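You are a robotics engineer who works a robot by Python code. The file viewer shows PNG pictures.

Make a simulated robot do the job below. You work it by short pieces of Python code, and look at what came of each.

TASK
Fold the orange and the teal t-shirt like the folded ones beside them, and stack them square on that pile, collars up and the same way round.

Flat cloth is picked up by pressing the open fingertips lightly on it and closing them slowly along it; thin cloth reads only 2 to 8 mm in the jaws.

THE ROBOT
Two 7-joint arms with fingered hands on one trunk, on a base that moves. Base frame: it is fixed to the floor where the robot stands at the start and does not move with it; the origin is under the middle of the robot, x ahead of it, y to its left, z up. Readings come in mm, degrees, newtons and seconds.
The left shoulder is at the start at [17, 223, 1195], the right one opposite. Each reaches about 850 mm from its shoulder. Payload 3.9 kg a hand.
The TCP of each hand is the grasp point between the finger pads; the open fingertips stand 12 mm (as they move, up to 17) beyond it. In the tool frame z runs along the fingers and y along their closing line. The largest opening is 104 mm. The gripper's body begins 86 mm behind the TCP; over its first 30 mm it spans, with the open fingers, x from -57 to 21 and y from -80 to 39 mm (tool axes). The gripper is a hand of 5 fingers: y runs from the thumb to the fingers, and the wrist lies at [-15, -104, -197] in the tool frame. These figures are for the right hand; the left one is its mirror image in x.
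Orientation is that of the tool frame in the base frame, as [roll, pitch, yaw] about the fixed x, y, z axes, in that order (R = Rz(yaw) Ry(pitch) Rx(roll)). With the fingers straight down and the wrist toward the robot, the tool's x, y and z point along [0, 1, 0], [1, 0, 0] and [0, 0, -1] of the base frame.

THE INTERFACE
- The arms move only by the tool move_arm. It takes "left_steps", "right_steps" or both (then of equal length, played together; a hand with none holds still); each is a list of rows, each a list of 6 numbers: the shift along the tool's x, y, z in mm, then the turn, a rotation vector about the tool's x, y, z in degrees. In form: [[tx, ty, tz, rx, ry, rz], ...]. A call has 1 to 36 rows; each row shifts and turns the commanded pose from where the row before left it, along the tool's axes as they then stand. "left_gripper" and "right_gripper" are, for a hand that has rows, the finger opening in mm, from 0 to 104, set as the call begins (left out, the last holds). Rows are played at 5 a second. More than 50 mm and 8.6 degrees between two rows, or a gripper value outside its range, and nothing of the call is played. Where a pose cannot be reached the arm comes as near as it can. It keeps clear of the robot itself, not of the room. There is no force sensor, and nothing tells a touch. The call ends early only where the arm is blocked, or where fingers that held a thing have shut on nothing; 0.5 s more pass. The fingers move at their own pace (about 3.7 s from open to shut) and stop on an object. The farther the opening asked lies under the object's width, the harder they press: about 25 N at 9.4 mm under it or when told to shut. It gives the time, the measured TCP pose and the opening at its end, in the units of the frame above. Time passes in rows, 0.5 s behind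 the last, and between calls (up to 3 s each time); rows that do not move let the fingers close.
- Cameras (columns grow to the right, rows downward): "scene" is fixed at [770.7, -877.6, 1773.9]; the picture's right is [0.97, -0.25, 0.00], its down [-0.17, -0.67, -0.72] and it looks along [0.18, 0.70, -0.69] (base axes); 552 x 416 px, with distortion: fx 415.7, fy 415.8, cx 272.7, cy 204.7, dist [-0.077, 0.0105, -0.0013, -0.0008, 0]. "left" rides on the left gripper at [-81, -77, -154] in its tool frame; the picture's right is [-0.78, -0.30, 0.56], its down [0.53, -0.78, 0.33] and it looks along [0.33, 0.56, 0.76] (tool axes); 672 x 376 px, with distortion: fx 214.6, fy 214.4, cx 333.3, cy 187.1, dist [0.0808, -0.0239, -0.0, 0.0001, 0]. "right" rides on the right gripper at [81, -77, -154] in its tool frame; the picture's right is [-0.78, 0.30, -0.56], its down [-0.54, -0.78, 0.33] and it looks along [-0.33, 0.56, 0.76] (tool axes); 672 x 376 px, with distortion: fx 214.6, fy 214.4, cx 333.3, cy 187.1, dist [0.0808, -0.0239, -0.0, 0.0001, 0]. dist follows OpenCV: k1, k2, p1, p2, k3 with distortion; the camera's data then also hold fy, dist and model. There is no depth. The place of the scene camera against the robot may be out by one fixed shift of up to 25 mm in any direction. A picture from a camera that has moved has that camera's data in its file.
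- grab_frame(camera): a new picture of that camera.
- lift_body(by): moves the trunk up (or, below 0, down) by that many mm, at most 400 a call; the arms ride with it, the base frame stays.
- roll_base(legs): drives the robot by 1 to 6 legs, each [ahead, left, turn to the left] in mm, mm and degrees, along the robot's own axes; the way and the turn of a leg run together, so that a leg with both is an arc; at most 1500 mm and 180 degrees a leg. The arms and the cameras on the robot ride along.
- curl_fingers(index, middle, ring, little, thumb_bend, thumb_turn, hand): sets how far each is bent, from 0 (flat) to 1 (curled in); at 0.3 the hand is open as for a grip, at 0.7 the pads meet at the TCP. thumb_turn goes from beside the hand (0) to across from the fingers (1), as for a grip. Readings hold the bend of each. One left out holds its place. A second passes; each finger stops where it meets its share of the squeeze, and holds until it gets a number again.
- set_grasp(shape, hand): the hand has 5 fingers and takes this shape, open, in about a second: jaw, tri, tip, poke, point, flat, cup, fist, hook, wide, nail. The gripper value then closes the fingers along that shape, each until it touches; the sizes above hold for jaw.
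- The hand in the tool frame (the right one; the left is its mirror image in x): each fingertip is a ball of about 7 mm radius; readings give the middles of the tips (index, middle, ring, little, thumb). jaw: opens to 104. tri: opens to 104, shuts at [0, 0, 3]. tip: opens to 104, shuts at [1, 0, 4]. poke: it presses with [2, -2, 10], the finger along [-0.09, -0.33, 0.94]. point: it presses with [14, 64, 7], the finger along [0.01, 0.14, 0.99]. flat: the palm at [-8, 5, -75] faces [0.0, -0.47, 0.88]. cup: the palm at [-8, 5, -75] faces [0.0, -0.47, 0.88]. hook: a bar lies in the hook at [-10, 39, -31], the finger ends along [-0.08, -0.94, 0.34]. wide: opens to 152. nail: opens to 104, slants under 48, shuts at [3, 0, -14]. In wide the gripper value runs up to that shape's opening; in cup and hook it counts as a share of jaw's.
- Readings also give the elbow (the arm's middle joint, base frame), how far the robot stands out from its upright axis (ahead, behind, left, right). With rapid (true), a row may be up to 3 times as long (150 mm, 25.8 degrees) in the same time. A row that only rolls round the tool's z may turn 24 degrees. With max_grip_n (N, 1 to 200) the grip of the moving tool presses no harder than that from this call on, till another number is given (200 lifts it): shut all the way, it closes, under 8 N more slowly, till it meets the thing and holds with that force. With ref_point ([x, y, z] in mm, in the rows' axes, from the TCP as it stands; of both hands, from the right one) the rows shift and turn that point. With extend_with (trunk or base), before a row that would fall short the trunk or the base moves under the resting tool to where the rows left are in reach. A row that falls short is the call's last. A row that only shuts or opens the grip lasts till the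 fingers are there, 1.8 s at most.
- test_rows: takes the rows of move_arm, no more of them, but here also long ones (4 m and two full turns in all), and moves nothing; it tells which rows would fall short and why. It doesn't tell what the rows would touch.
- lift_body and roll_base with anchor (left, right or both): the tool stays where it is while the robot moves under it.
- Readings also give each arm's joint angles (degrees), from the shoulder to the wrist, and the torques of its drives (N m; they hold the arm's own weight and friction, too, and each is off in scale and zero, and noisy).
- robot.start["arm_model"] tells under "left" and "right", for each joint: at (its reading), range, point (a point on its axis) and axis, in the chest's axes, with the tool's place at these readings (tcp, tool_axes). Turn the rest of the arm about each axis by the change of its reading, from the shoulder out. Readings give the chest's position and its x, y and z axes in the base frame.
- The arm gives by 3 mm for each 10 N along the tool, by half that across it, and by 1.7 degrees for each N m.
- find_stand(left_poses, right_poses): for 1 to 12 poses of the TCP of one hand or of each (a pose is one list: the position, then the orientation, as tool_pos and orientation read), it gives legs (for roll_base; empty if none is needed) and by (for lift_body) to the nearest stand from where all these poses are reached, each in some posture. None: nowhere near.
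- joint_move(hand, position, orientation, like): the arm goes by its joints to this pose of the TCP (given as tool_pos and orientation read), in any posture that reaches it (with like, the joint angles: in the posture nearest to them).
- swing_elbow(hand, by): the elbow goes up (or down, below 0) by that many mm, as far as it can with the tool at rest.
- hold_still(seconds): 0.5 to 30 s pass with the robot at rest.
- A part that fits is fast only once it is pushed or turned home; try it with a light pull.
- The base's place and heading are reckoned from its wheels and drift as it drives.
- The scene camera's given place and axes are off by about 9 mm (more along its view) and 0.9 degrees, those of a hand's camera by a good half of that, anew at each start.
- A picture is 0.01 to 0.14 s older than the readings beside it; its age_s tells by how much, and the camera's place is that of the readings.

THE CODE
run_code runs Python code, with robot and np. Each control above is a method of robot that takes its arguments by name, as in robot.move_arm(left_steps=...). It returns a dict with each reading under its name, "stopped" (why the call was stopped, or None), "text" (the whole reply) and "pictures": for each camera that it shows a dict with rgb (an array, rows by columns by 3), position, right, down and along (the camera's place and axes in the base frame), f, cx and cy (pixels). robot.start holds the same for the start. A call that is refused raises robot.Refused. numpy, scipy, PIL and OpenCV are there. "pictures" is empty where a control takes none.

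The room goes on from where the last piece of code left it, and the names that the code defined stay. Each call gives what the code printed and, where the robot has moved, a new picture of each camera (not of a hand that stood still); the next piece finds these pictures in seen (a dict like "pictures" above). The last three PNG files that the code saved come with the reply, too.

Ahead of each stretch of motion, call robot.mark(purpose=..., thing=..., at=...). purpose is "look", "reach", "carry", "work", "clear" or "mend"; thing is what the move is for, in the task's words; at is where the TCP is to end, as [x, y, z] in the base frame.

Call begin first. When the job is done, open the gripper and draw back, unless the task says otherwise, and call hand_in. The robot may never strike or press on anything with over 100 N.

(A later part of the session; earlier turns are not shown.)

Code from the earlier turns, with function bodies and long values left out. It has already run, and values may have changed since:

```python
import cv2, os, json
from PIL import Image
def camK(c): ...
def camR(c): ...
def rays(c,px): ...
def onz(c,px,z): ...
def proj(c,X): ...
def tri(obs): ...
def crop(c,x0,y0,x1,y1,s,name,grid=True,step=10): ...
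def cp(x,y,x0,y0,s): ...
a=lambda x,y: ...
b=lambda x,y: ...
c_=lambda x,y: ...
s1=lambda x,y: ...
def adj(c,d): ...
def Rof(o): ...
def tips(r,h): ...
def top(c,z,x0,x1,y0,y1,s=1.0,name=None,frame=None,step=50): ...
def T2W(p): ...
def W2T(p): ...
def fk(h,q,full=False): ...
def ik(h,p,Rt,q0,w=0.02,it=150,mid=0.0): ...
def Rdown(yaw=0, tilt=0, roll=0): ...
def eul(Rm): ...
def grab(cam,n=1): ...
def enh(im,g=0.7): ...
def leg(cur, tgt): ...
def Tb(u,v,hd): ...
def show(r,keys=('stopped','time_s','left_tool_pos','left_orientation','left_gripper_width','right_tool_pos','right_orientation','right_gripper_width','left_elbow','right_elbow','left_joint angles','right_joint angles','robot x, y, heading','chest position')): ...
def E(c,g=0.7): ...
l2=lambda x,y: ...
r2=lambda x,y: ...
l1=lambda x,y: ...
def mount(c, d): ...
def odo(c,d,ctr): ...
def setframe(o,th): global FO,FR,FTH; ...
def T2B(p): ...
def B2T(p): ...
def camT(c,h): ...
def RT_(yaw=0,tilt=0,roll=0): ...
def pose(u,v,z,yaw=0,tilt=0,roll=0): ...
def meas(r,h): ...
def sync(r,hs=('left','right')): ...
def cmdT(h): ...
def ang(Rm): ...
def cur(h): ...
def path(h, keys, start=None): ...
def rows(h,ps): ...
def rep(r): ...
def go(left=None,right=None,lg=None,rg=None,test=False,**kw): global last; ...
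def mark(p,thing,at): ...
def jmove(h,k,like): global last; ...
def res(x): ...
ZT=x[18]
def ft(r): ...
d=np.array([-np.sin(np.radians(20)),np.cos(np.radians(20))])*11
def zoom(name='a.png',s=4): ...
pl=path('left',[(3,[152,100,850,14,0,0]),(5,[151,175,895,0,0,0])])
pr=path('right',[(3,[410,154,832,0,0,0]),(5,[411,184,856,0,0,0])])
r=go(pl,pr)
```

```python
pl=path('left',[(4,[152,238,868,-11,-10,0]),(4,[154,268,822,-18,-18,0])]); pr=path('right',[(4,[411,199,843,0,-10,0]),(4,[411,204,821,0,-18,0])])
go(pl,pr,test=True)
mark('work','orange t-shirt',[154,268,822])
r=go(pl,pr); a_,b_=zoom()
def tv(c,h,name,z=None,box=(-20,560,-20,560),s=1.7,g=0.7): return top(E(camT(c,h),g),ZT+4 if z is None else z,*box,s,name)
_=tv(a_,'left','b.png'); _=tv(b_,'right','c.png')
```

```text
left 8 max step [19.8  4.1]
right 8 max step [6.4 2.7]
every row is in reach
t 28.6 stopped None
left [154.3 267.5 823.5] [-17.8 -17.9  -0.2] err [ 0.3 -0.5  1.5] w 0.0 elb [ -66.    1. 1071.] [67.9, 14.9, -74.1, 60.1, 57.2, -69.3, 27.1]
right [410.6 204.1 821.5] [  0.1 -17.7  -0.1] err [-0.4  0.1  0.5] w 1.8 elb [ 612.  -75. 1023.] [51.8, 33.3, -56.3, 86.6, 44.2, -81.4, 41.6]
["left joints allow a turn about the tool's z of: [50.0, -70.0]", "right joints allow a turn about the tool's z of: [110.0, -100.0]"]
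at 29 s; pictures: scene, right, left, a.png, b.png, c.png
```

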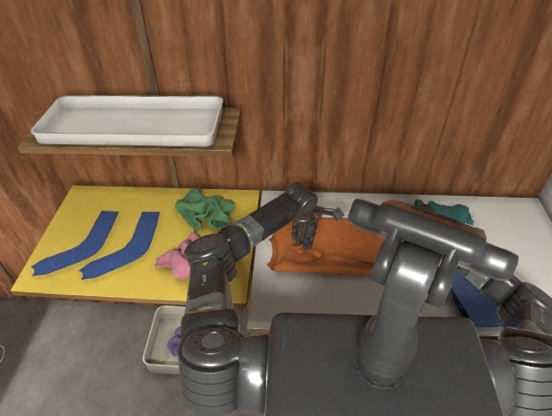

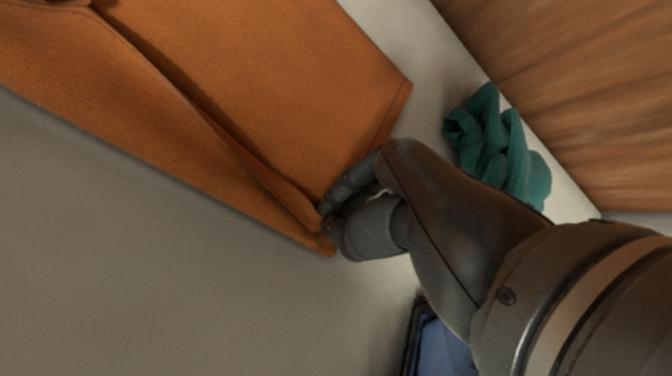

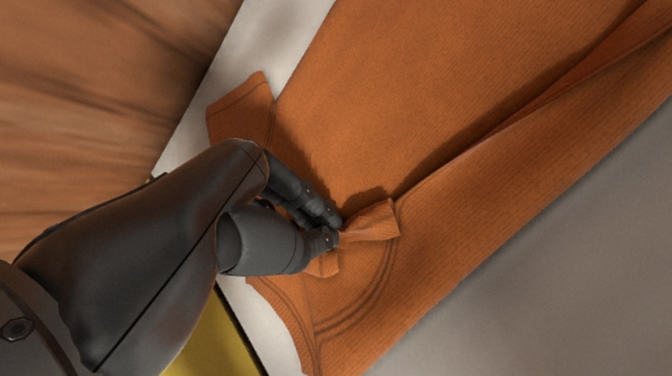

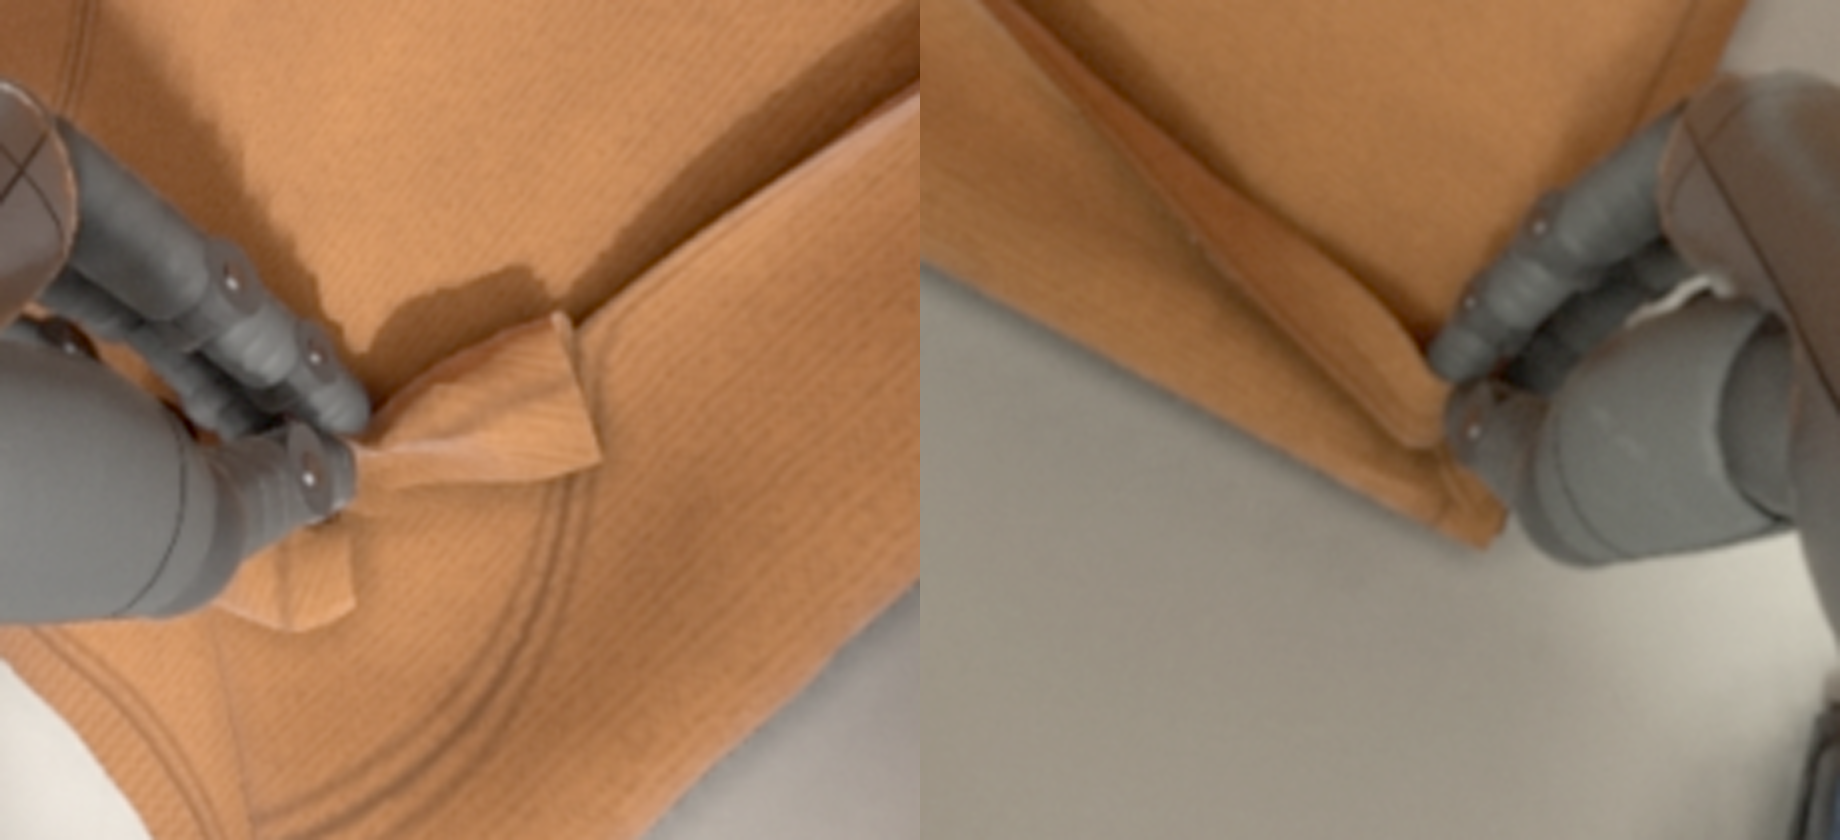

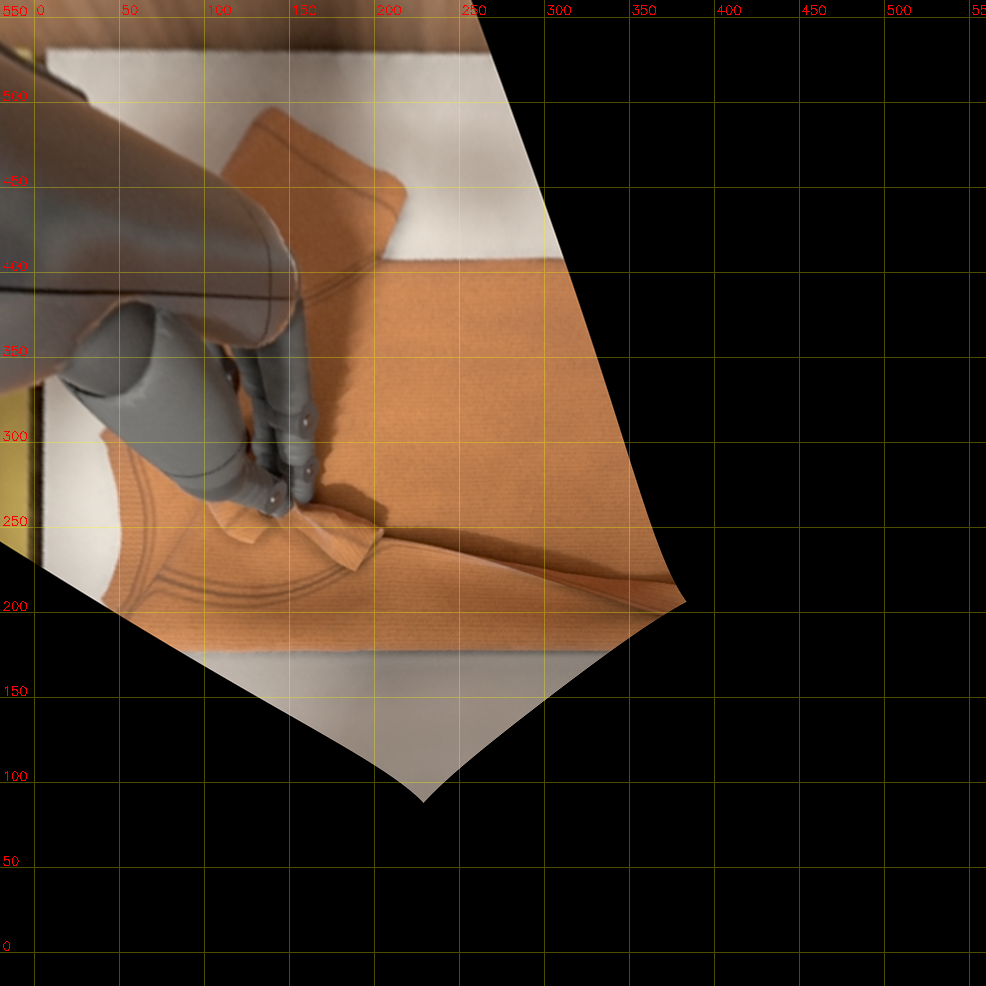

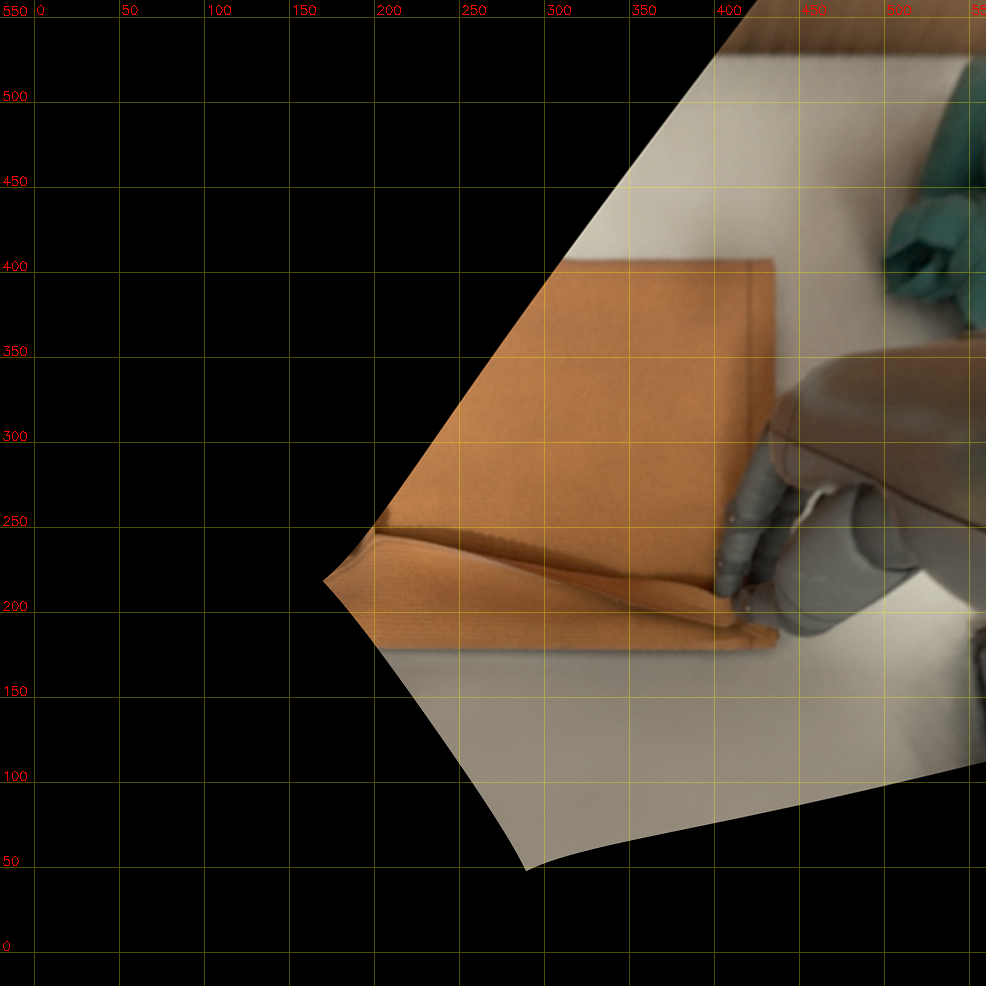

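```python
pl=path('left',[(3,[156,282,823,-16,-8,0]),(5,[162,335,823,-12,0,0]),(5,[158,362,900,-14,0,0])])
pr=path('right',[(3,[411,216,822,0,-8,0]),(5,[411,268,822,0,0,0]),(5,[411,296,900,0,0,0])])
go(pl,pr,test=True)
mark('clear','orange t-shirt',[158,362,900])
r=go(pl,pr,32,32); a_=grab('left',3); b_=grab('right',3)
_=tv(a_,'left','b.png'); _=tv(b_,'right','c.png')
```

```text
left 13 max step [23.1  3.9]
right 13 max step [23.4  3.9]
every row is in reach
t 31.7 stopped None
left [158.1 361.3 901. ] [-13.8  -0.1  -0.1] err [ 0.1 -0.7  1. ] w 33.1 elb [ -57.   14. 1103.] [74.0, 13.3, -72.2, 54.6, 51.0, -57.7, 29.8]
right [410.4 295.8 901. ] [ 0.2 -0.  -0.2] err [-0.6 -0.2  1. ] w 32.6 elb [ 602.  -51. 1048.] [58.6, 31.2, -54.3, 83.4, 35.9, -73.3, 40.6]
["left joints allow a turn about the tool's z of: [40.0, -60.0]", "right joints allow a turn about the tool's z of: [100.0, -90.0]"]
at 32 s; pictures: scene, right, left, b.png, c.png
```

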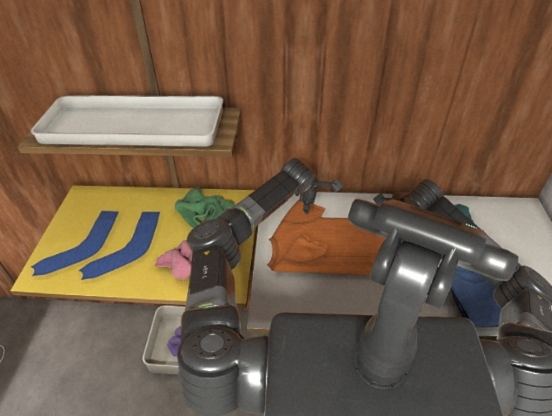

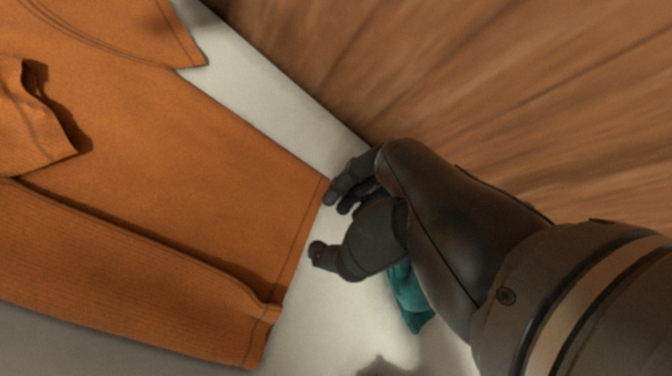

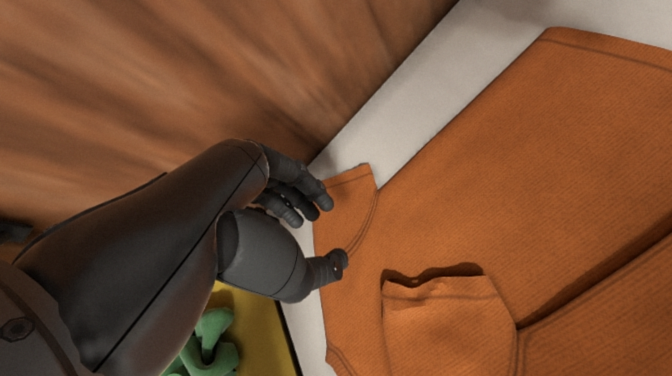

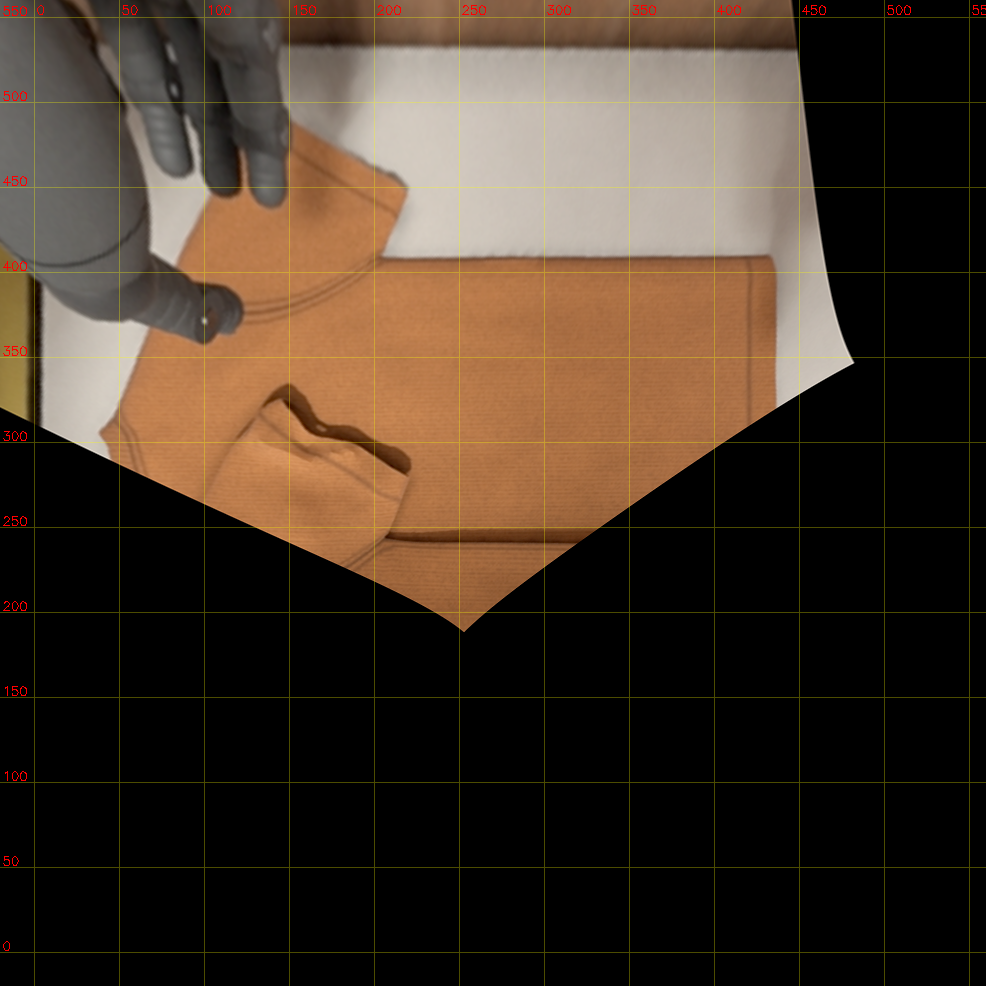

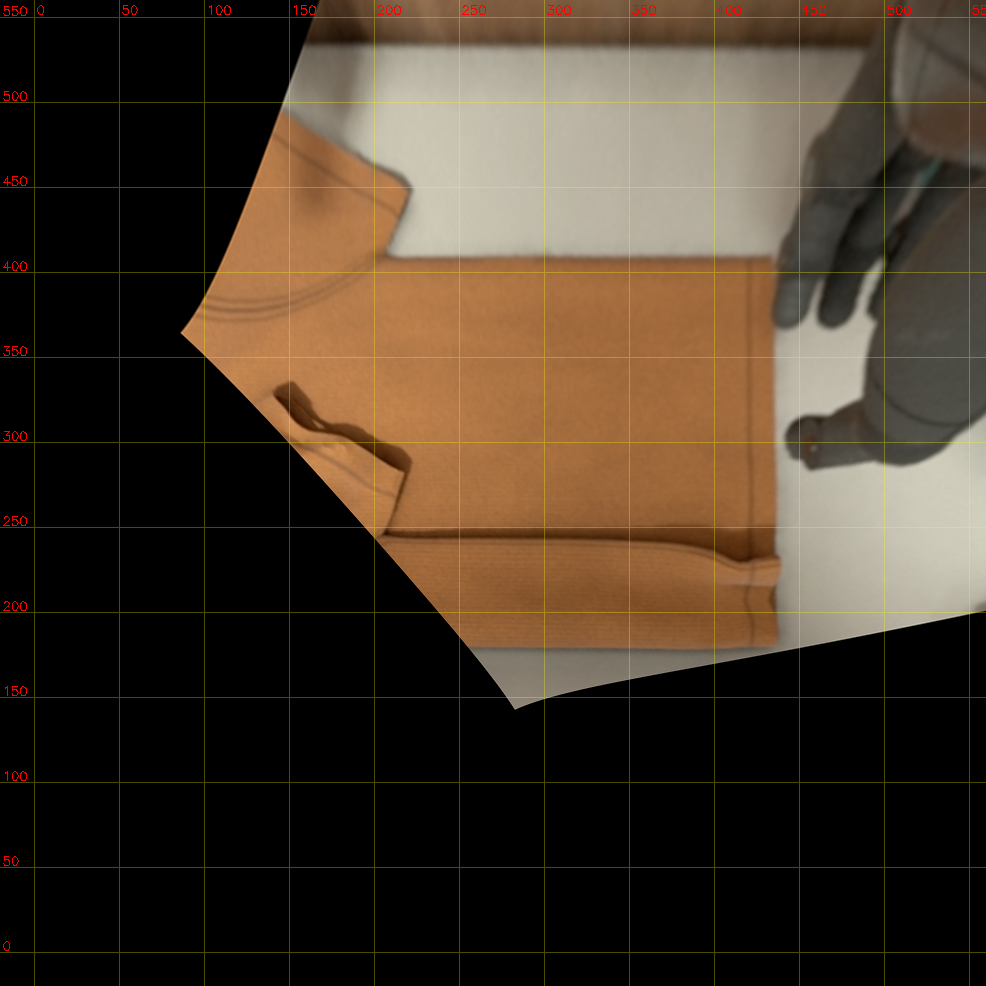

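```python
mark('reach','orange t-shirt',[158,456,900])
r=robot.roll_base(legs=[[95,0,0]]); last=r; sync(r); rep(r); print(r['robot x, y, heading'],r['stands out'])
a_=grab('left',3); b_=grab('right',3)
_=tv(a_,'left','b.png',z=ZT+3); _=tv(b_,'right','c.png',z=ZT+3)
```

```text
t 33.6 stopped None
left [157.7 455.4 901.6] [-13.8  -0.1  -0.1] err [0. 0. 0.] w 33.1 elb [ -58.  108. 1103.] [74.0, 13.5, -72.2, 54.9, 50.9, -57.7, 29.9]
right [410.  389.9 901.5] [ 0.2  0.4 -0.1] err [0. 0. 0.] w 32.6 elb [ 603.   43. 1047.] [58.4, 31.5, -54.3, 83.9, 35.7, -73.0, 40.9]
[994.9, -603.0, 69.8] [740.0, 360.0, 360.0, 460.0]
at 34 s; pictures: scene, right, left, b.png, c.png
```

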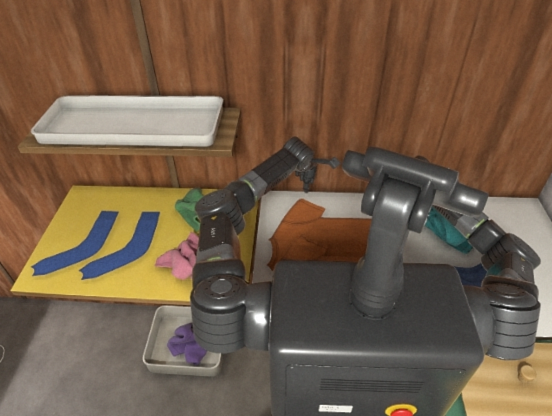

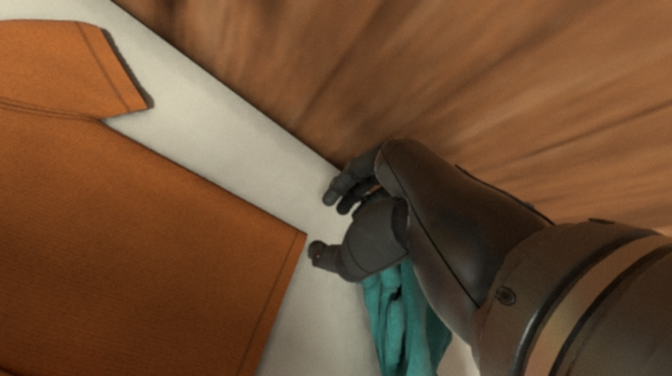

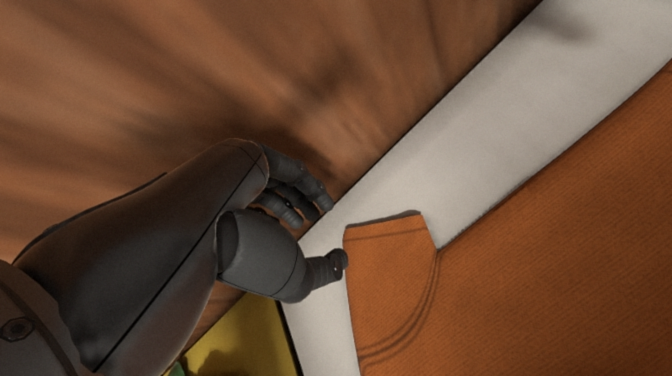

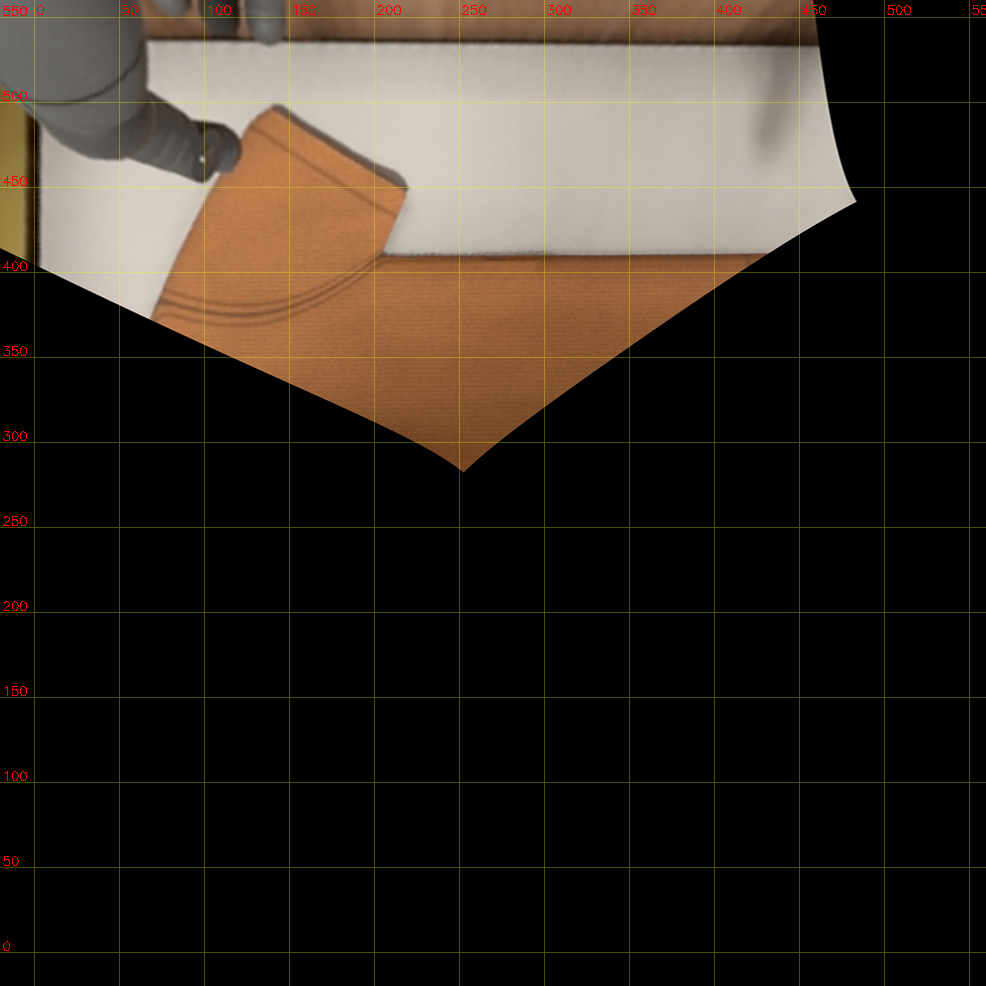

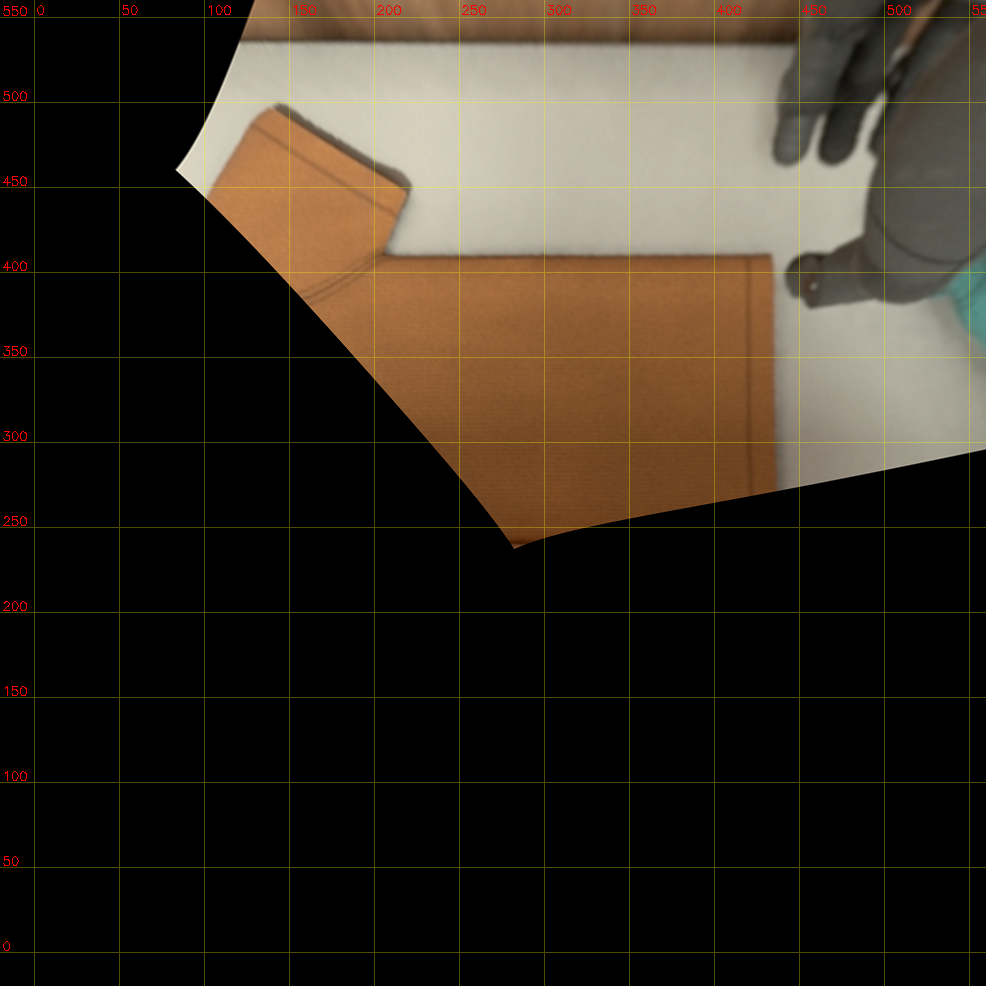

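```python
pl=path('left',[(5,[160,454,822,-25,0,0]),(3,[160,454,810.3,-25,0,0])]); pr=path('right',[(5,[413,384,822,0,0,0]),(3,[413,384,810.3,0,0,0])])
go(pl,pr,test=True)
mark('reach','orange t-shirt',[160,454,811])
r=go(pl,pr)
assert not r['stopped']
d=-np.array([np.sin(np.radians(25)),np.cos(np.radians(25))])*11
pl=path('left',[(4,[160+d[0],454+d[1],810.5,-25,0,0]),(3,[160+d[0],454+d[1],810.5,-25,0,0])]); pr=path('right',[(4,[413,373,810.5,0,0,0]),(3,[413,373,810.5,0,0,0])])
mark('work','orange t-shirt',[155,444,811])
r=go(pl,pr,0,0); ft(r); _=zoom()
```

```text
left 8 max step [22.3  3.5]
right 8 max step [22.4  0.1]
every row is in reach
t 35.6 stopped None
left [160.4 454.8 812.7] [-25.2  -0.    0.2] err [0.4 0.8 2.4] w 33.3 elb [ -30.   98. 1066.] [67.0, 8.5, -70.3, 40.1, 58.5, -44.3, 6.5]
right [412.9 384.4 813.3] [0.2 0.2 0. ] err [-0.1  0.4  3. ] w 33.1 elb [ 595.   26. 1015.] [51.4, 30.0, -56.9, 77.5, 30.8, -62.2, 42.2]
["left joints allow a turn about the tool's z of: [10.0, -60.0]", "right joints allow a turn about the tool's z of: [90.0, -80.0]"]
t 37.4 stopped None
left [156.8 444.9 813.6] [-25.2  -0.1   0.1] err [1.5 0.9 3.1] w 0.0 elb [ -46.   94. 1062.] [66.1, 11.4, -70.7, 45.9, 56.7, -45.7, 9.9]
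right [412.2 374.6 813.9] [0.2 0.3 0.1] err [-0.8  1.6  3.4] w 0.0 elb [ 601.   20. 1013.] [50.3, 31.2, -56.7, 80.5, 30.1, -63.1, 43.5]
["left joints allow a turn about the tool's z of: [20.0, -70.0]", "right joints allow a turn about the tool's z of: [100.0, -90.0]"]
left [[-6.0, 3.3, 3.9], [11.6, 1.2, 4.1], [27.1, 0.0, 1.3], [42.6, 2.1, -12.4], [-0.3, -11.1, 4.8]] [0.7, 0.71, 0.72, 0.72, 0.7, 1.0] [15.84, 0.01, 3.76, 2.08, -0.13, 0.05, -0.08]
right [[6.8, 4.6, 3.8], [-11.1, 1.8, 4.8], [-28.4, -0.7, 1.0], [-43.0, 1.3, -12.1], [-0.5, -12.5, 4.2]] [0.7, 0.71, 0.72, 0.72, 0.68, 1.0] [11.5, 3.15, 3.28, 2.36, -0.15, -0.14, -0.02]
at 38 s; pictures: scene, right, left, a.png
```

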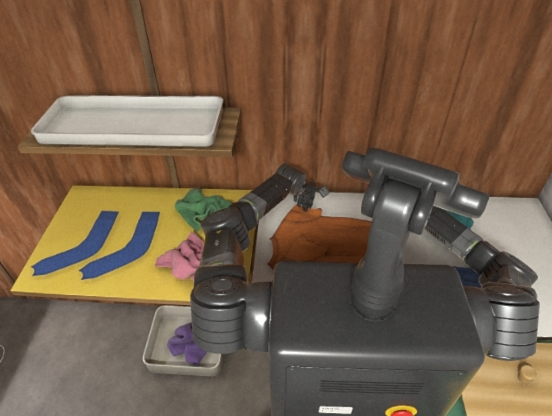

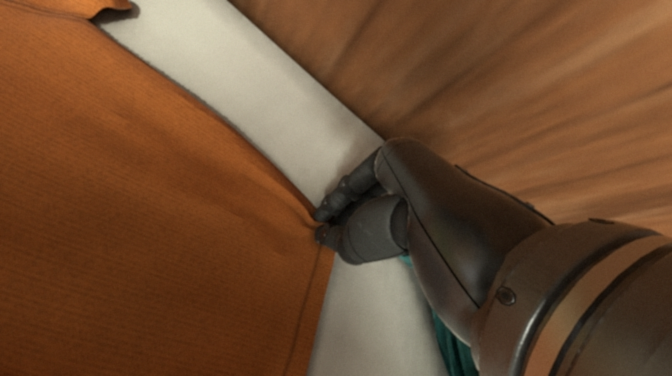

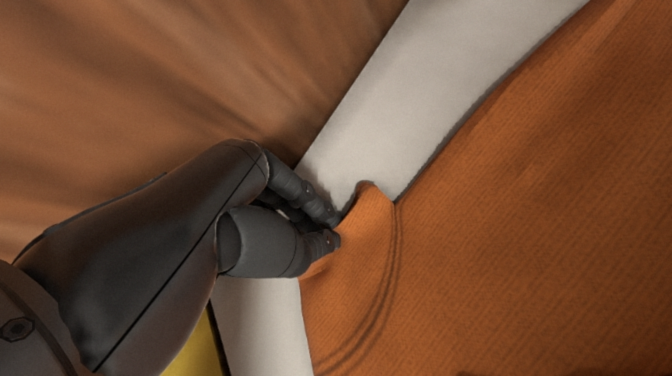

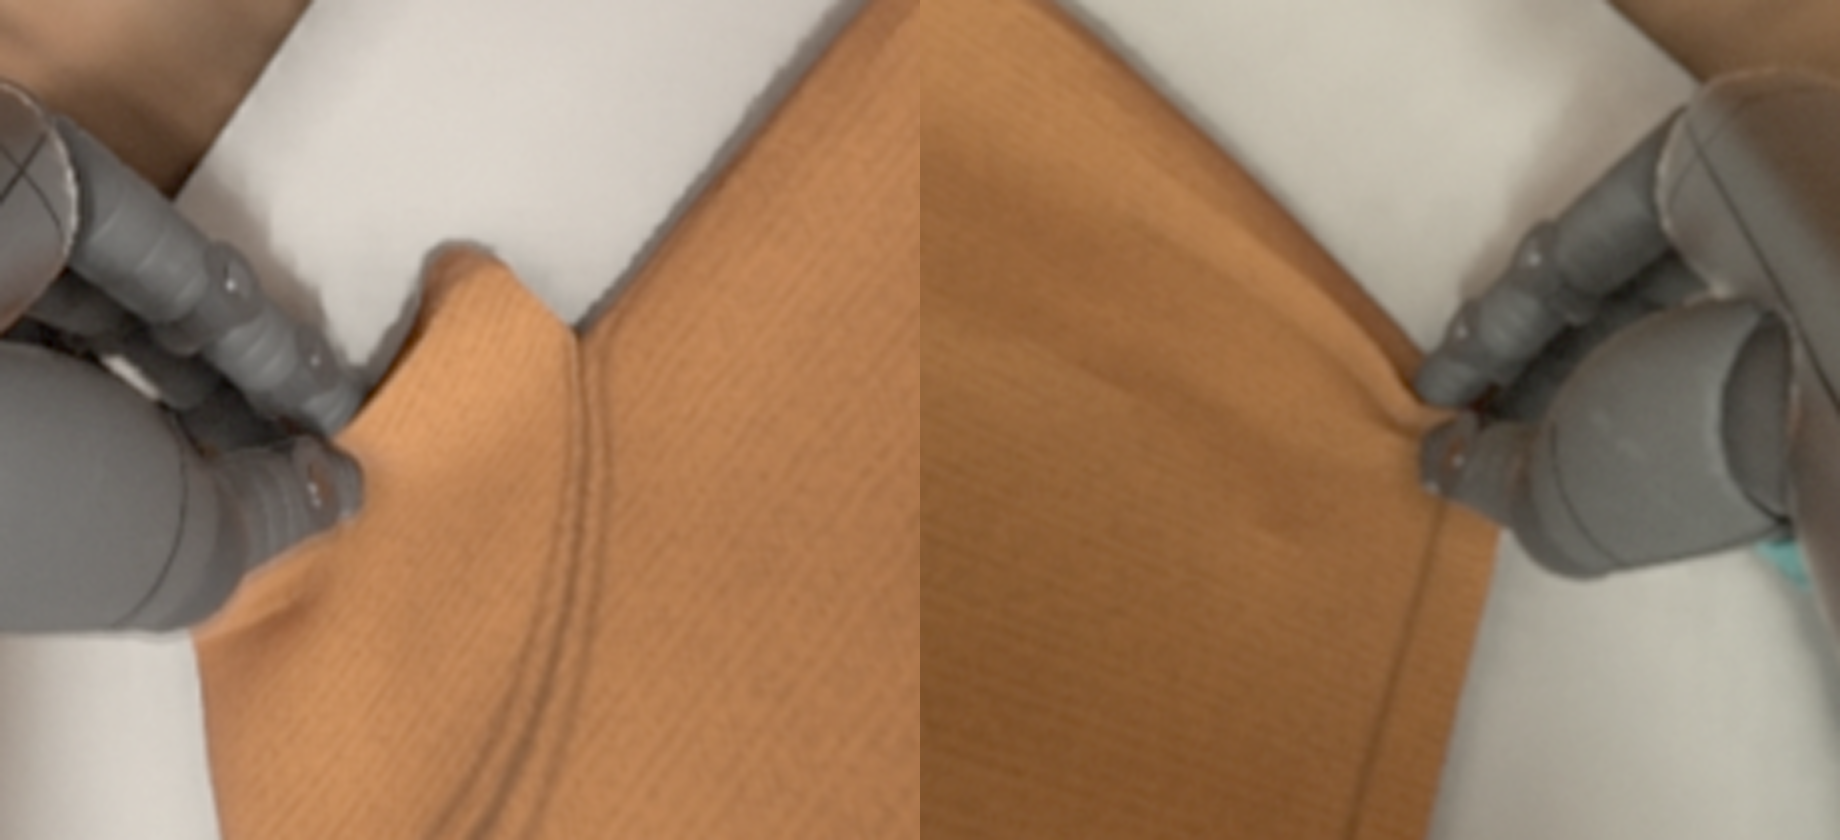

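```python
pl=path('left',[(3,[154,424,850,-18,0,0]),(5,[151,345,897,0,3,0]),(4,[151,276,872,13,11,0]),(4,[152,244,827,20,18,0])])
pr=path('right',[(3,[413,367,832,0,0,0]),(5,[414,340,856,0,3,0]),(4,[414,324,843,0,11,0]),(4,[414,319,821,0,18,0])])
go(pl,pr,test=True)
mark('work','orange t-shirt',[152,244,827])
r=go(pl,pr); a_,b_=zoom()
_=tv(a_,'left','b.png'); _=tv(b_,'right','c.png')
```

```text
left 16 max step [20.6  4.1]
right 16 max step [8.4 2.3]
every row is in reach
t 42.3 stopped None
left [152.3 244.2 826.6] [20.  17.8  0. ] err [ 0.3  0.2 -0.4] w 0.0 elb [-106.   36.  995.] [51.0, 22.3, -85.0, 106.9, -2.9, -100.7, 97.5]
right [414.4 319.  821. ] [ 0.3 17.7  0.2] err [0.4 0.  0. ] w 0.0 elb [647. -53. 984.] [34.7, 40.6, -54.7, 103.2, 3.7, -57.9, 61.8]
["left joints allow a turn about the tool's z of: [100.0, -50.0]", "right joints allow a turn about the tool's z of: [190.0, -50.0]"]
at 42 s; pictures: scene, right, left, a.png, b.png, c.png
```

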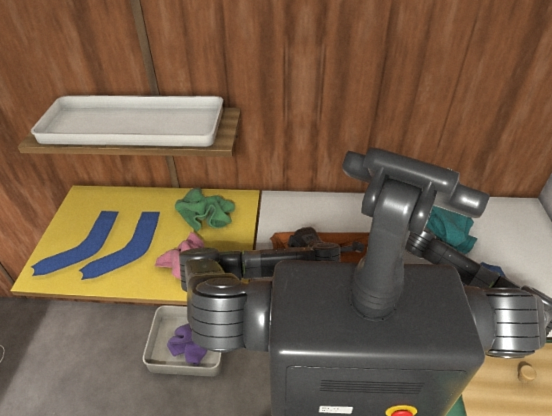

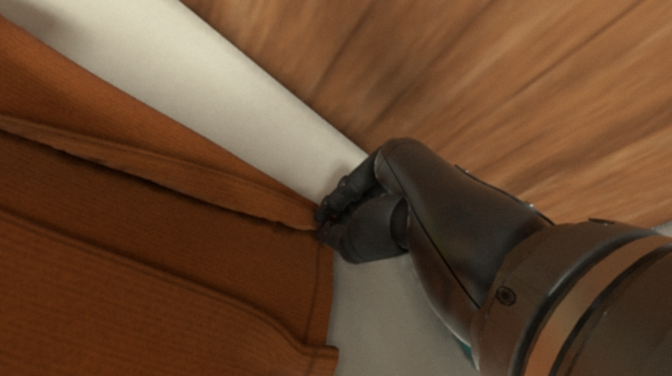

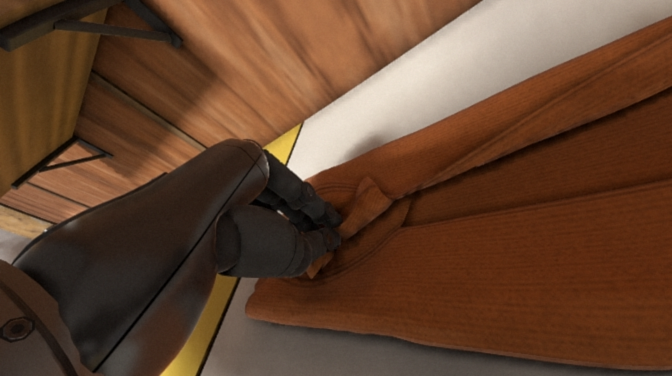

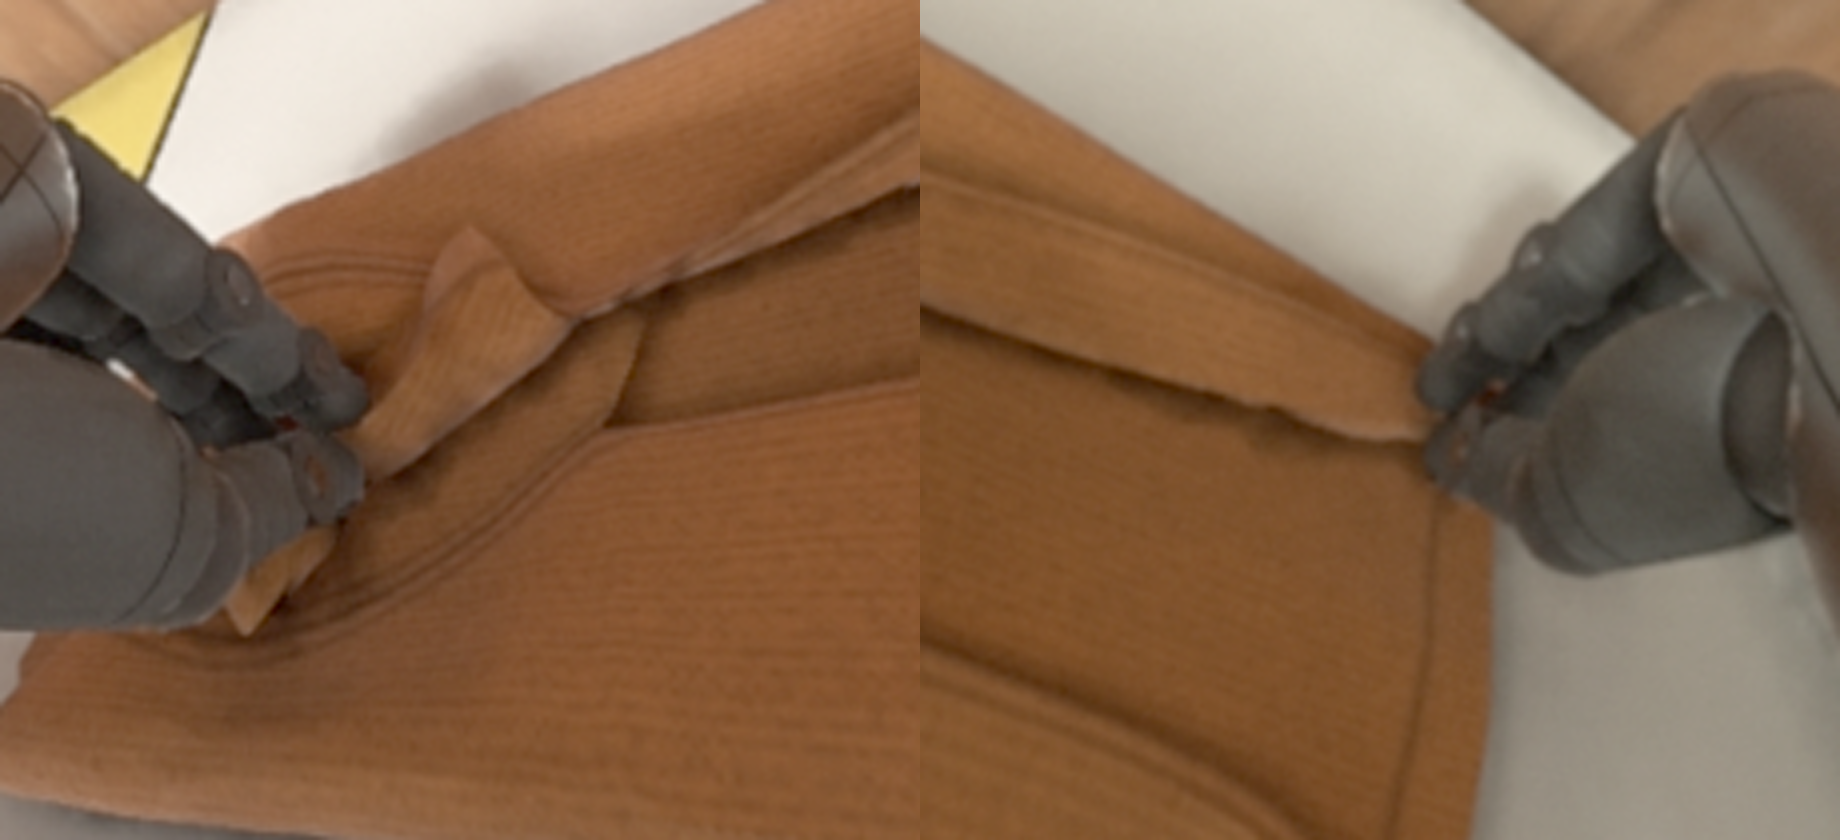

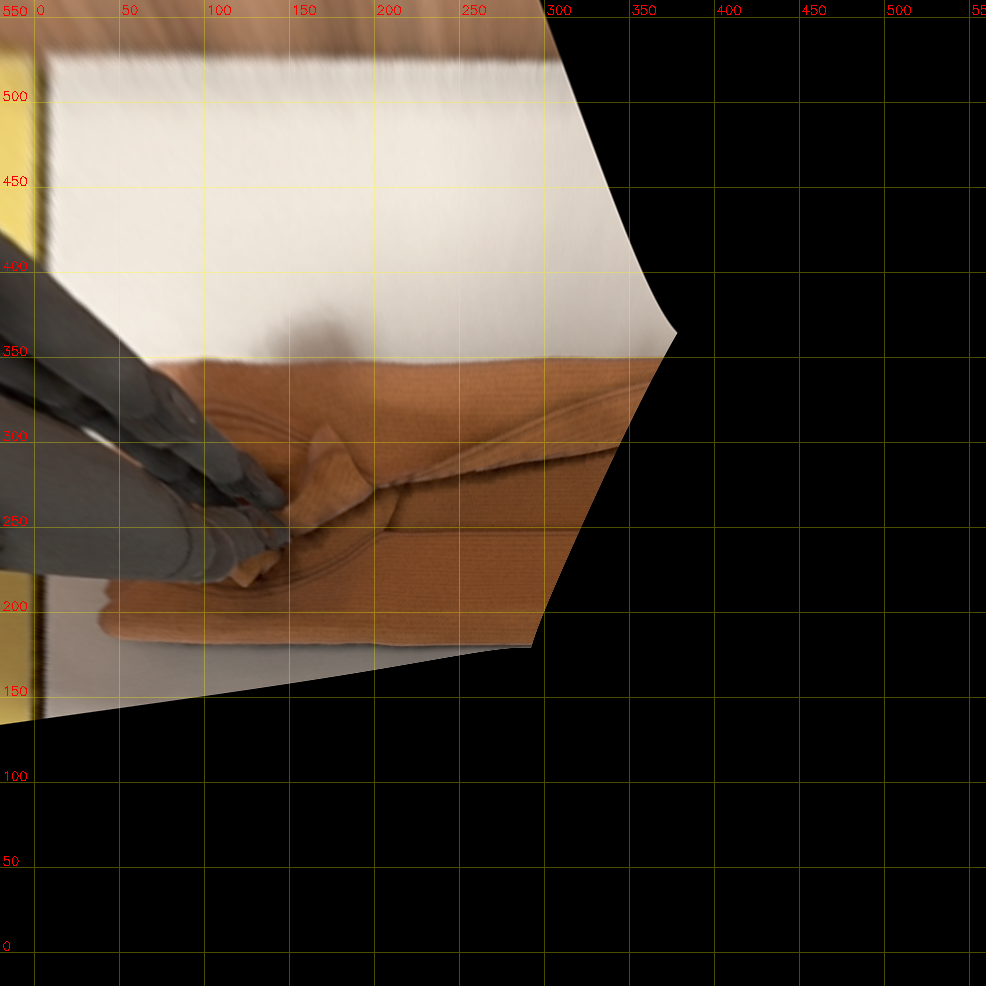

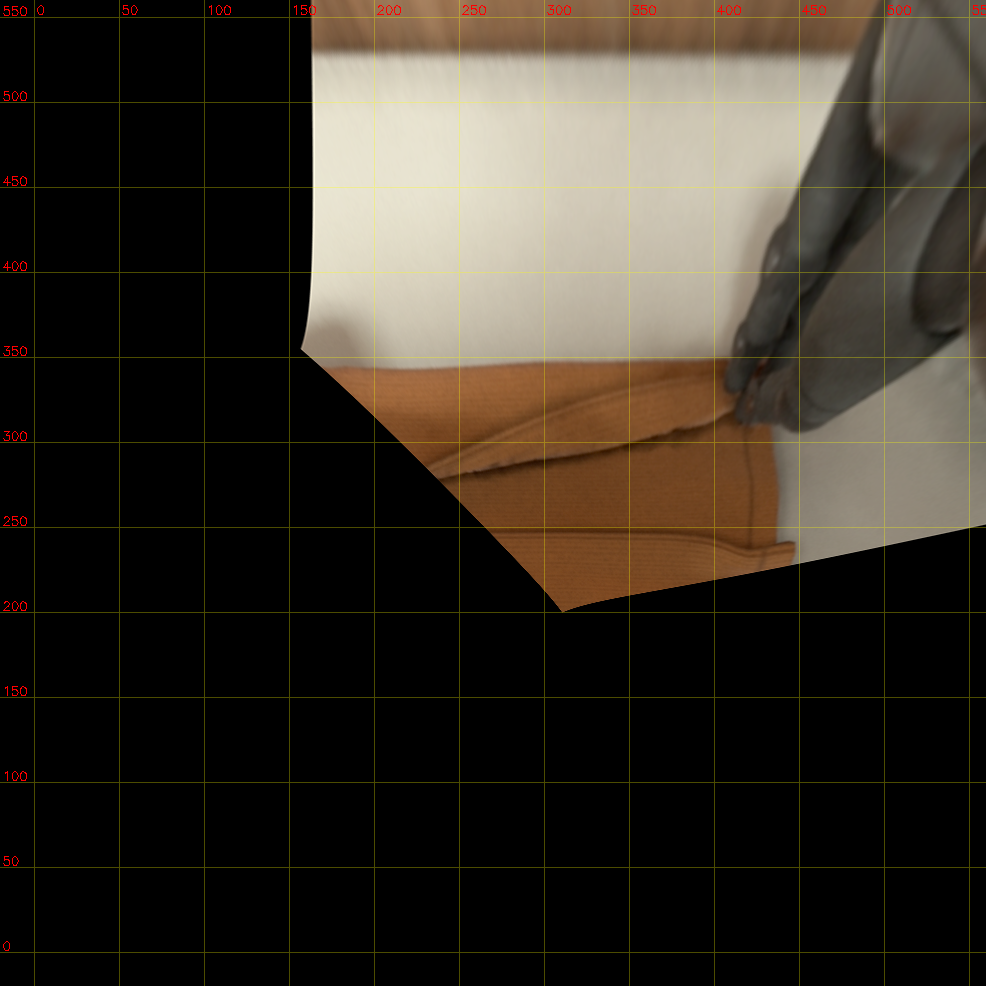

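```python
pl=path('left',[(3,[155,230,828,16,8,0]),(5,[160,180,829,8,-6,0]),(4,[140,180,885,-12,0,0]),(7,[85,270,930,-55,0,0])])
pr=path('right',[(3,[414,306,822,0,8,0]),(5,[414,252,825,0,-8,0]),(4,[405,225,885,18,0,0]),(7,[300,185,930,55,0,0])])
go(pl,pr,test=True)
mark('clear','orange t-shirt',[85,270,930])
r=go(pl,pr,38,38); a_=grab('left',3); b_=grab('right',3)
_=tv(a_,'left','b.png',z=ZT+8,box=(-20,520,100,450),s=2.6); _=tv(b_,'right','c.png',z=ZT+8,box=(-20,520,100,450),s=2.6)
```

```text
left 19 max step [22.7  6.8]
right 19 max step [23.   6.5]
every row is in reach
t 47.3 stopped None
left [ 85.2 271.  929.6] [-54.9   0.1   0.1] err [ 0.2  1.  -0.4] w 36.7 elb [-231.   17. 1113.] [69.2, 48.2, -72.1, 101.8, 78.4, -56.8, -4.6]
right [299.9 185.6 930.1] [55.2 -0.2  0. ] err [-0.1  0.6  0.1] w 38.7 elb [ 654.    3. 1050.] [54.3, 42.4, -58.3, 119.8, 61.3, -70.3, 11.4]
["left joints allow a turn about the tool's z of: [160.0, -170.0]", "right joints allow a turn about the tool's z of: [70.0, -190.0]"]
at 47 s; pictures: scene, right, left, b.png, c.png
```

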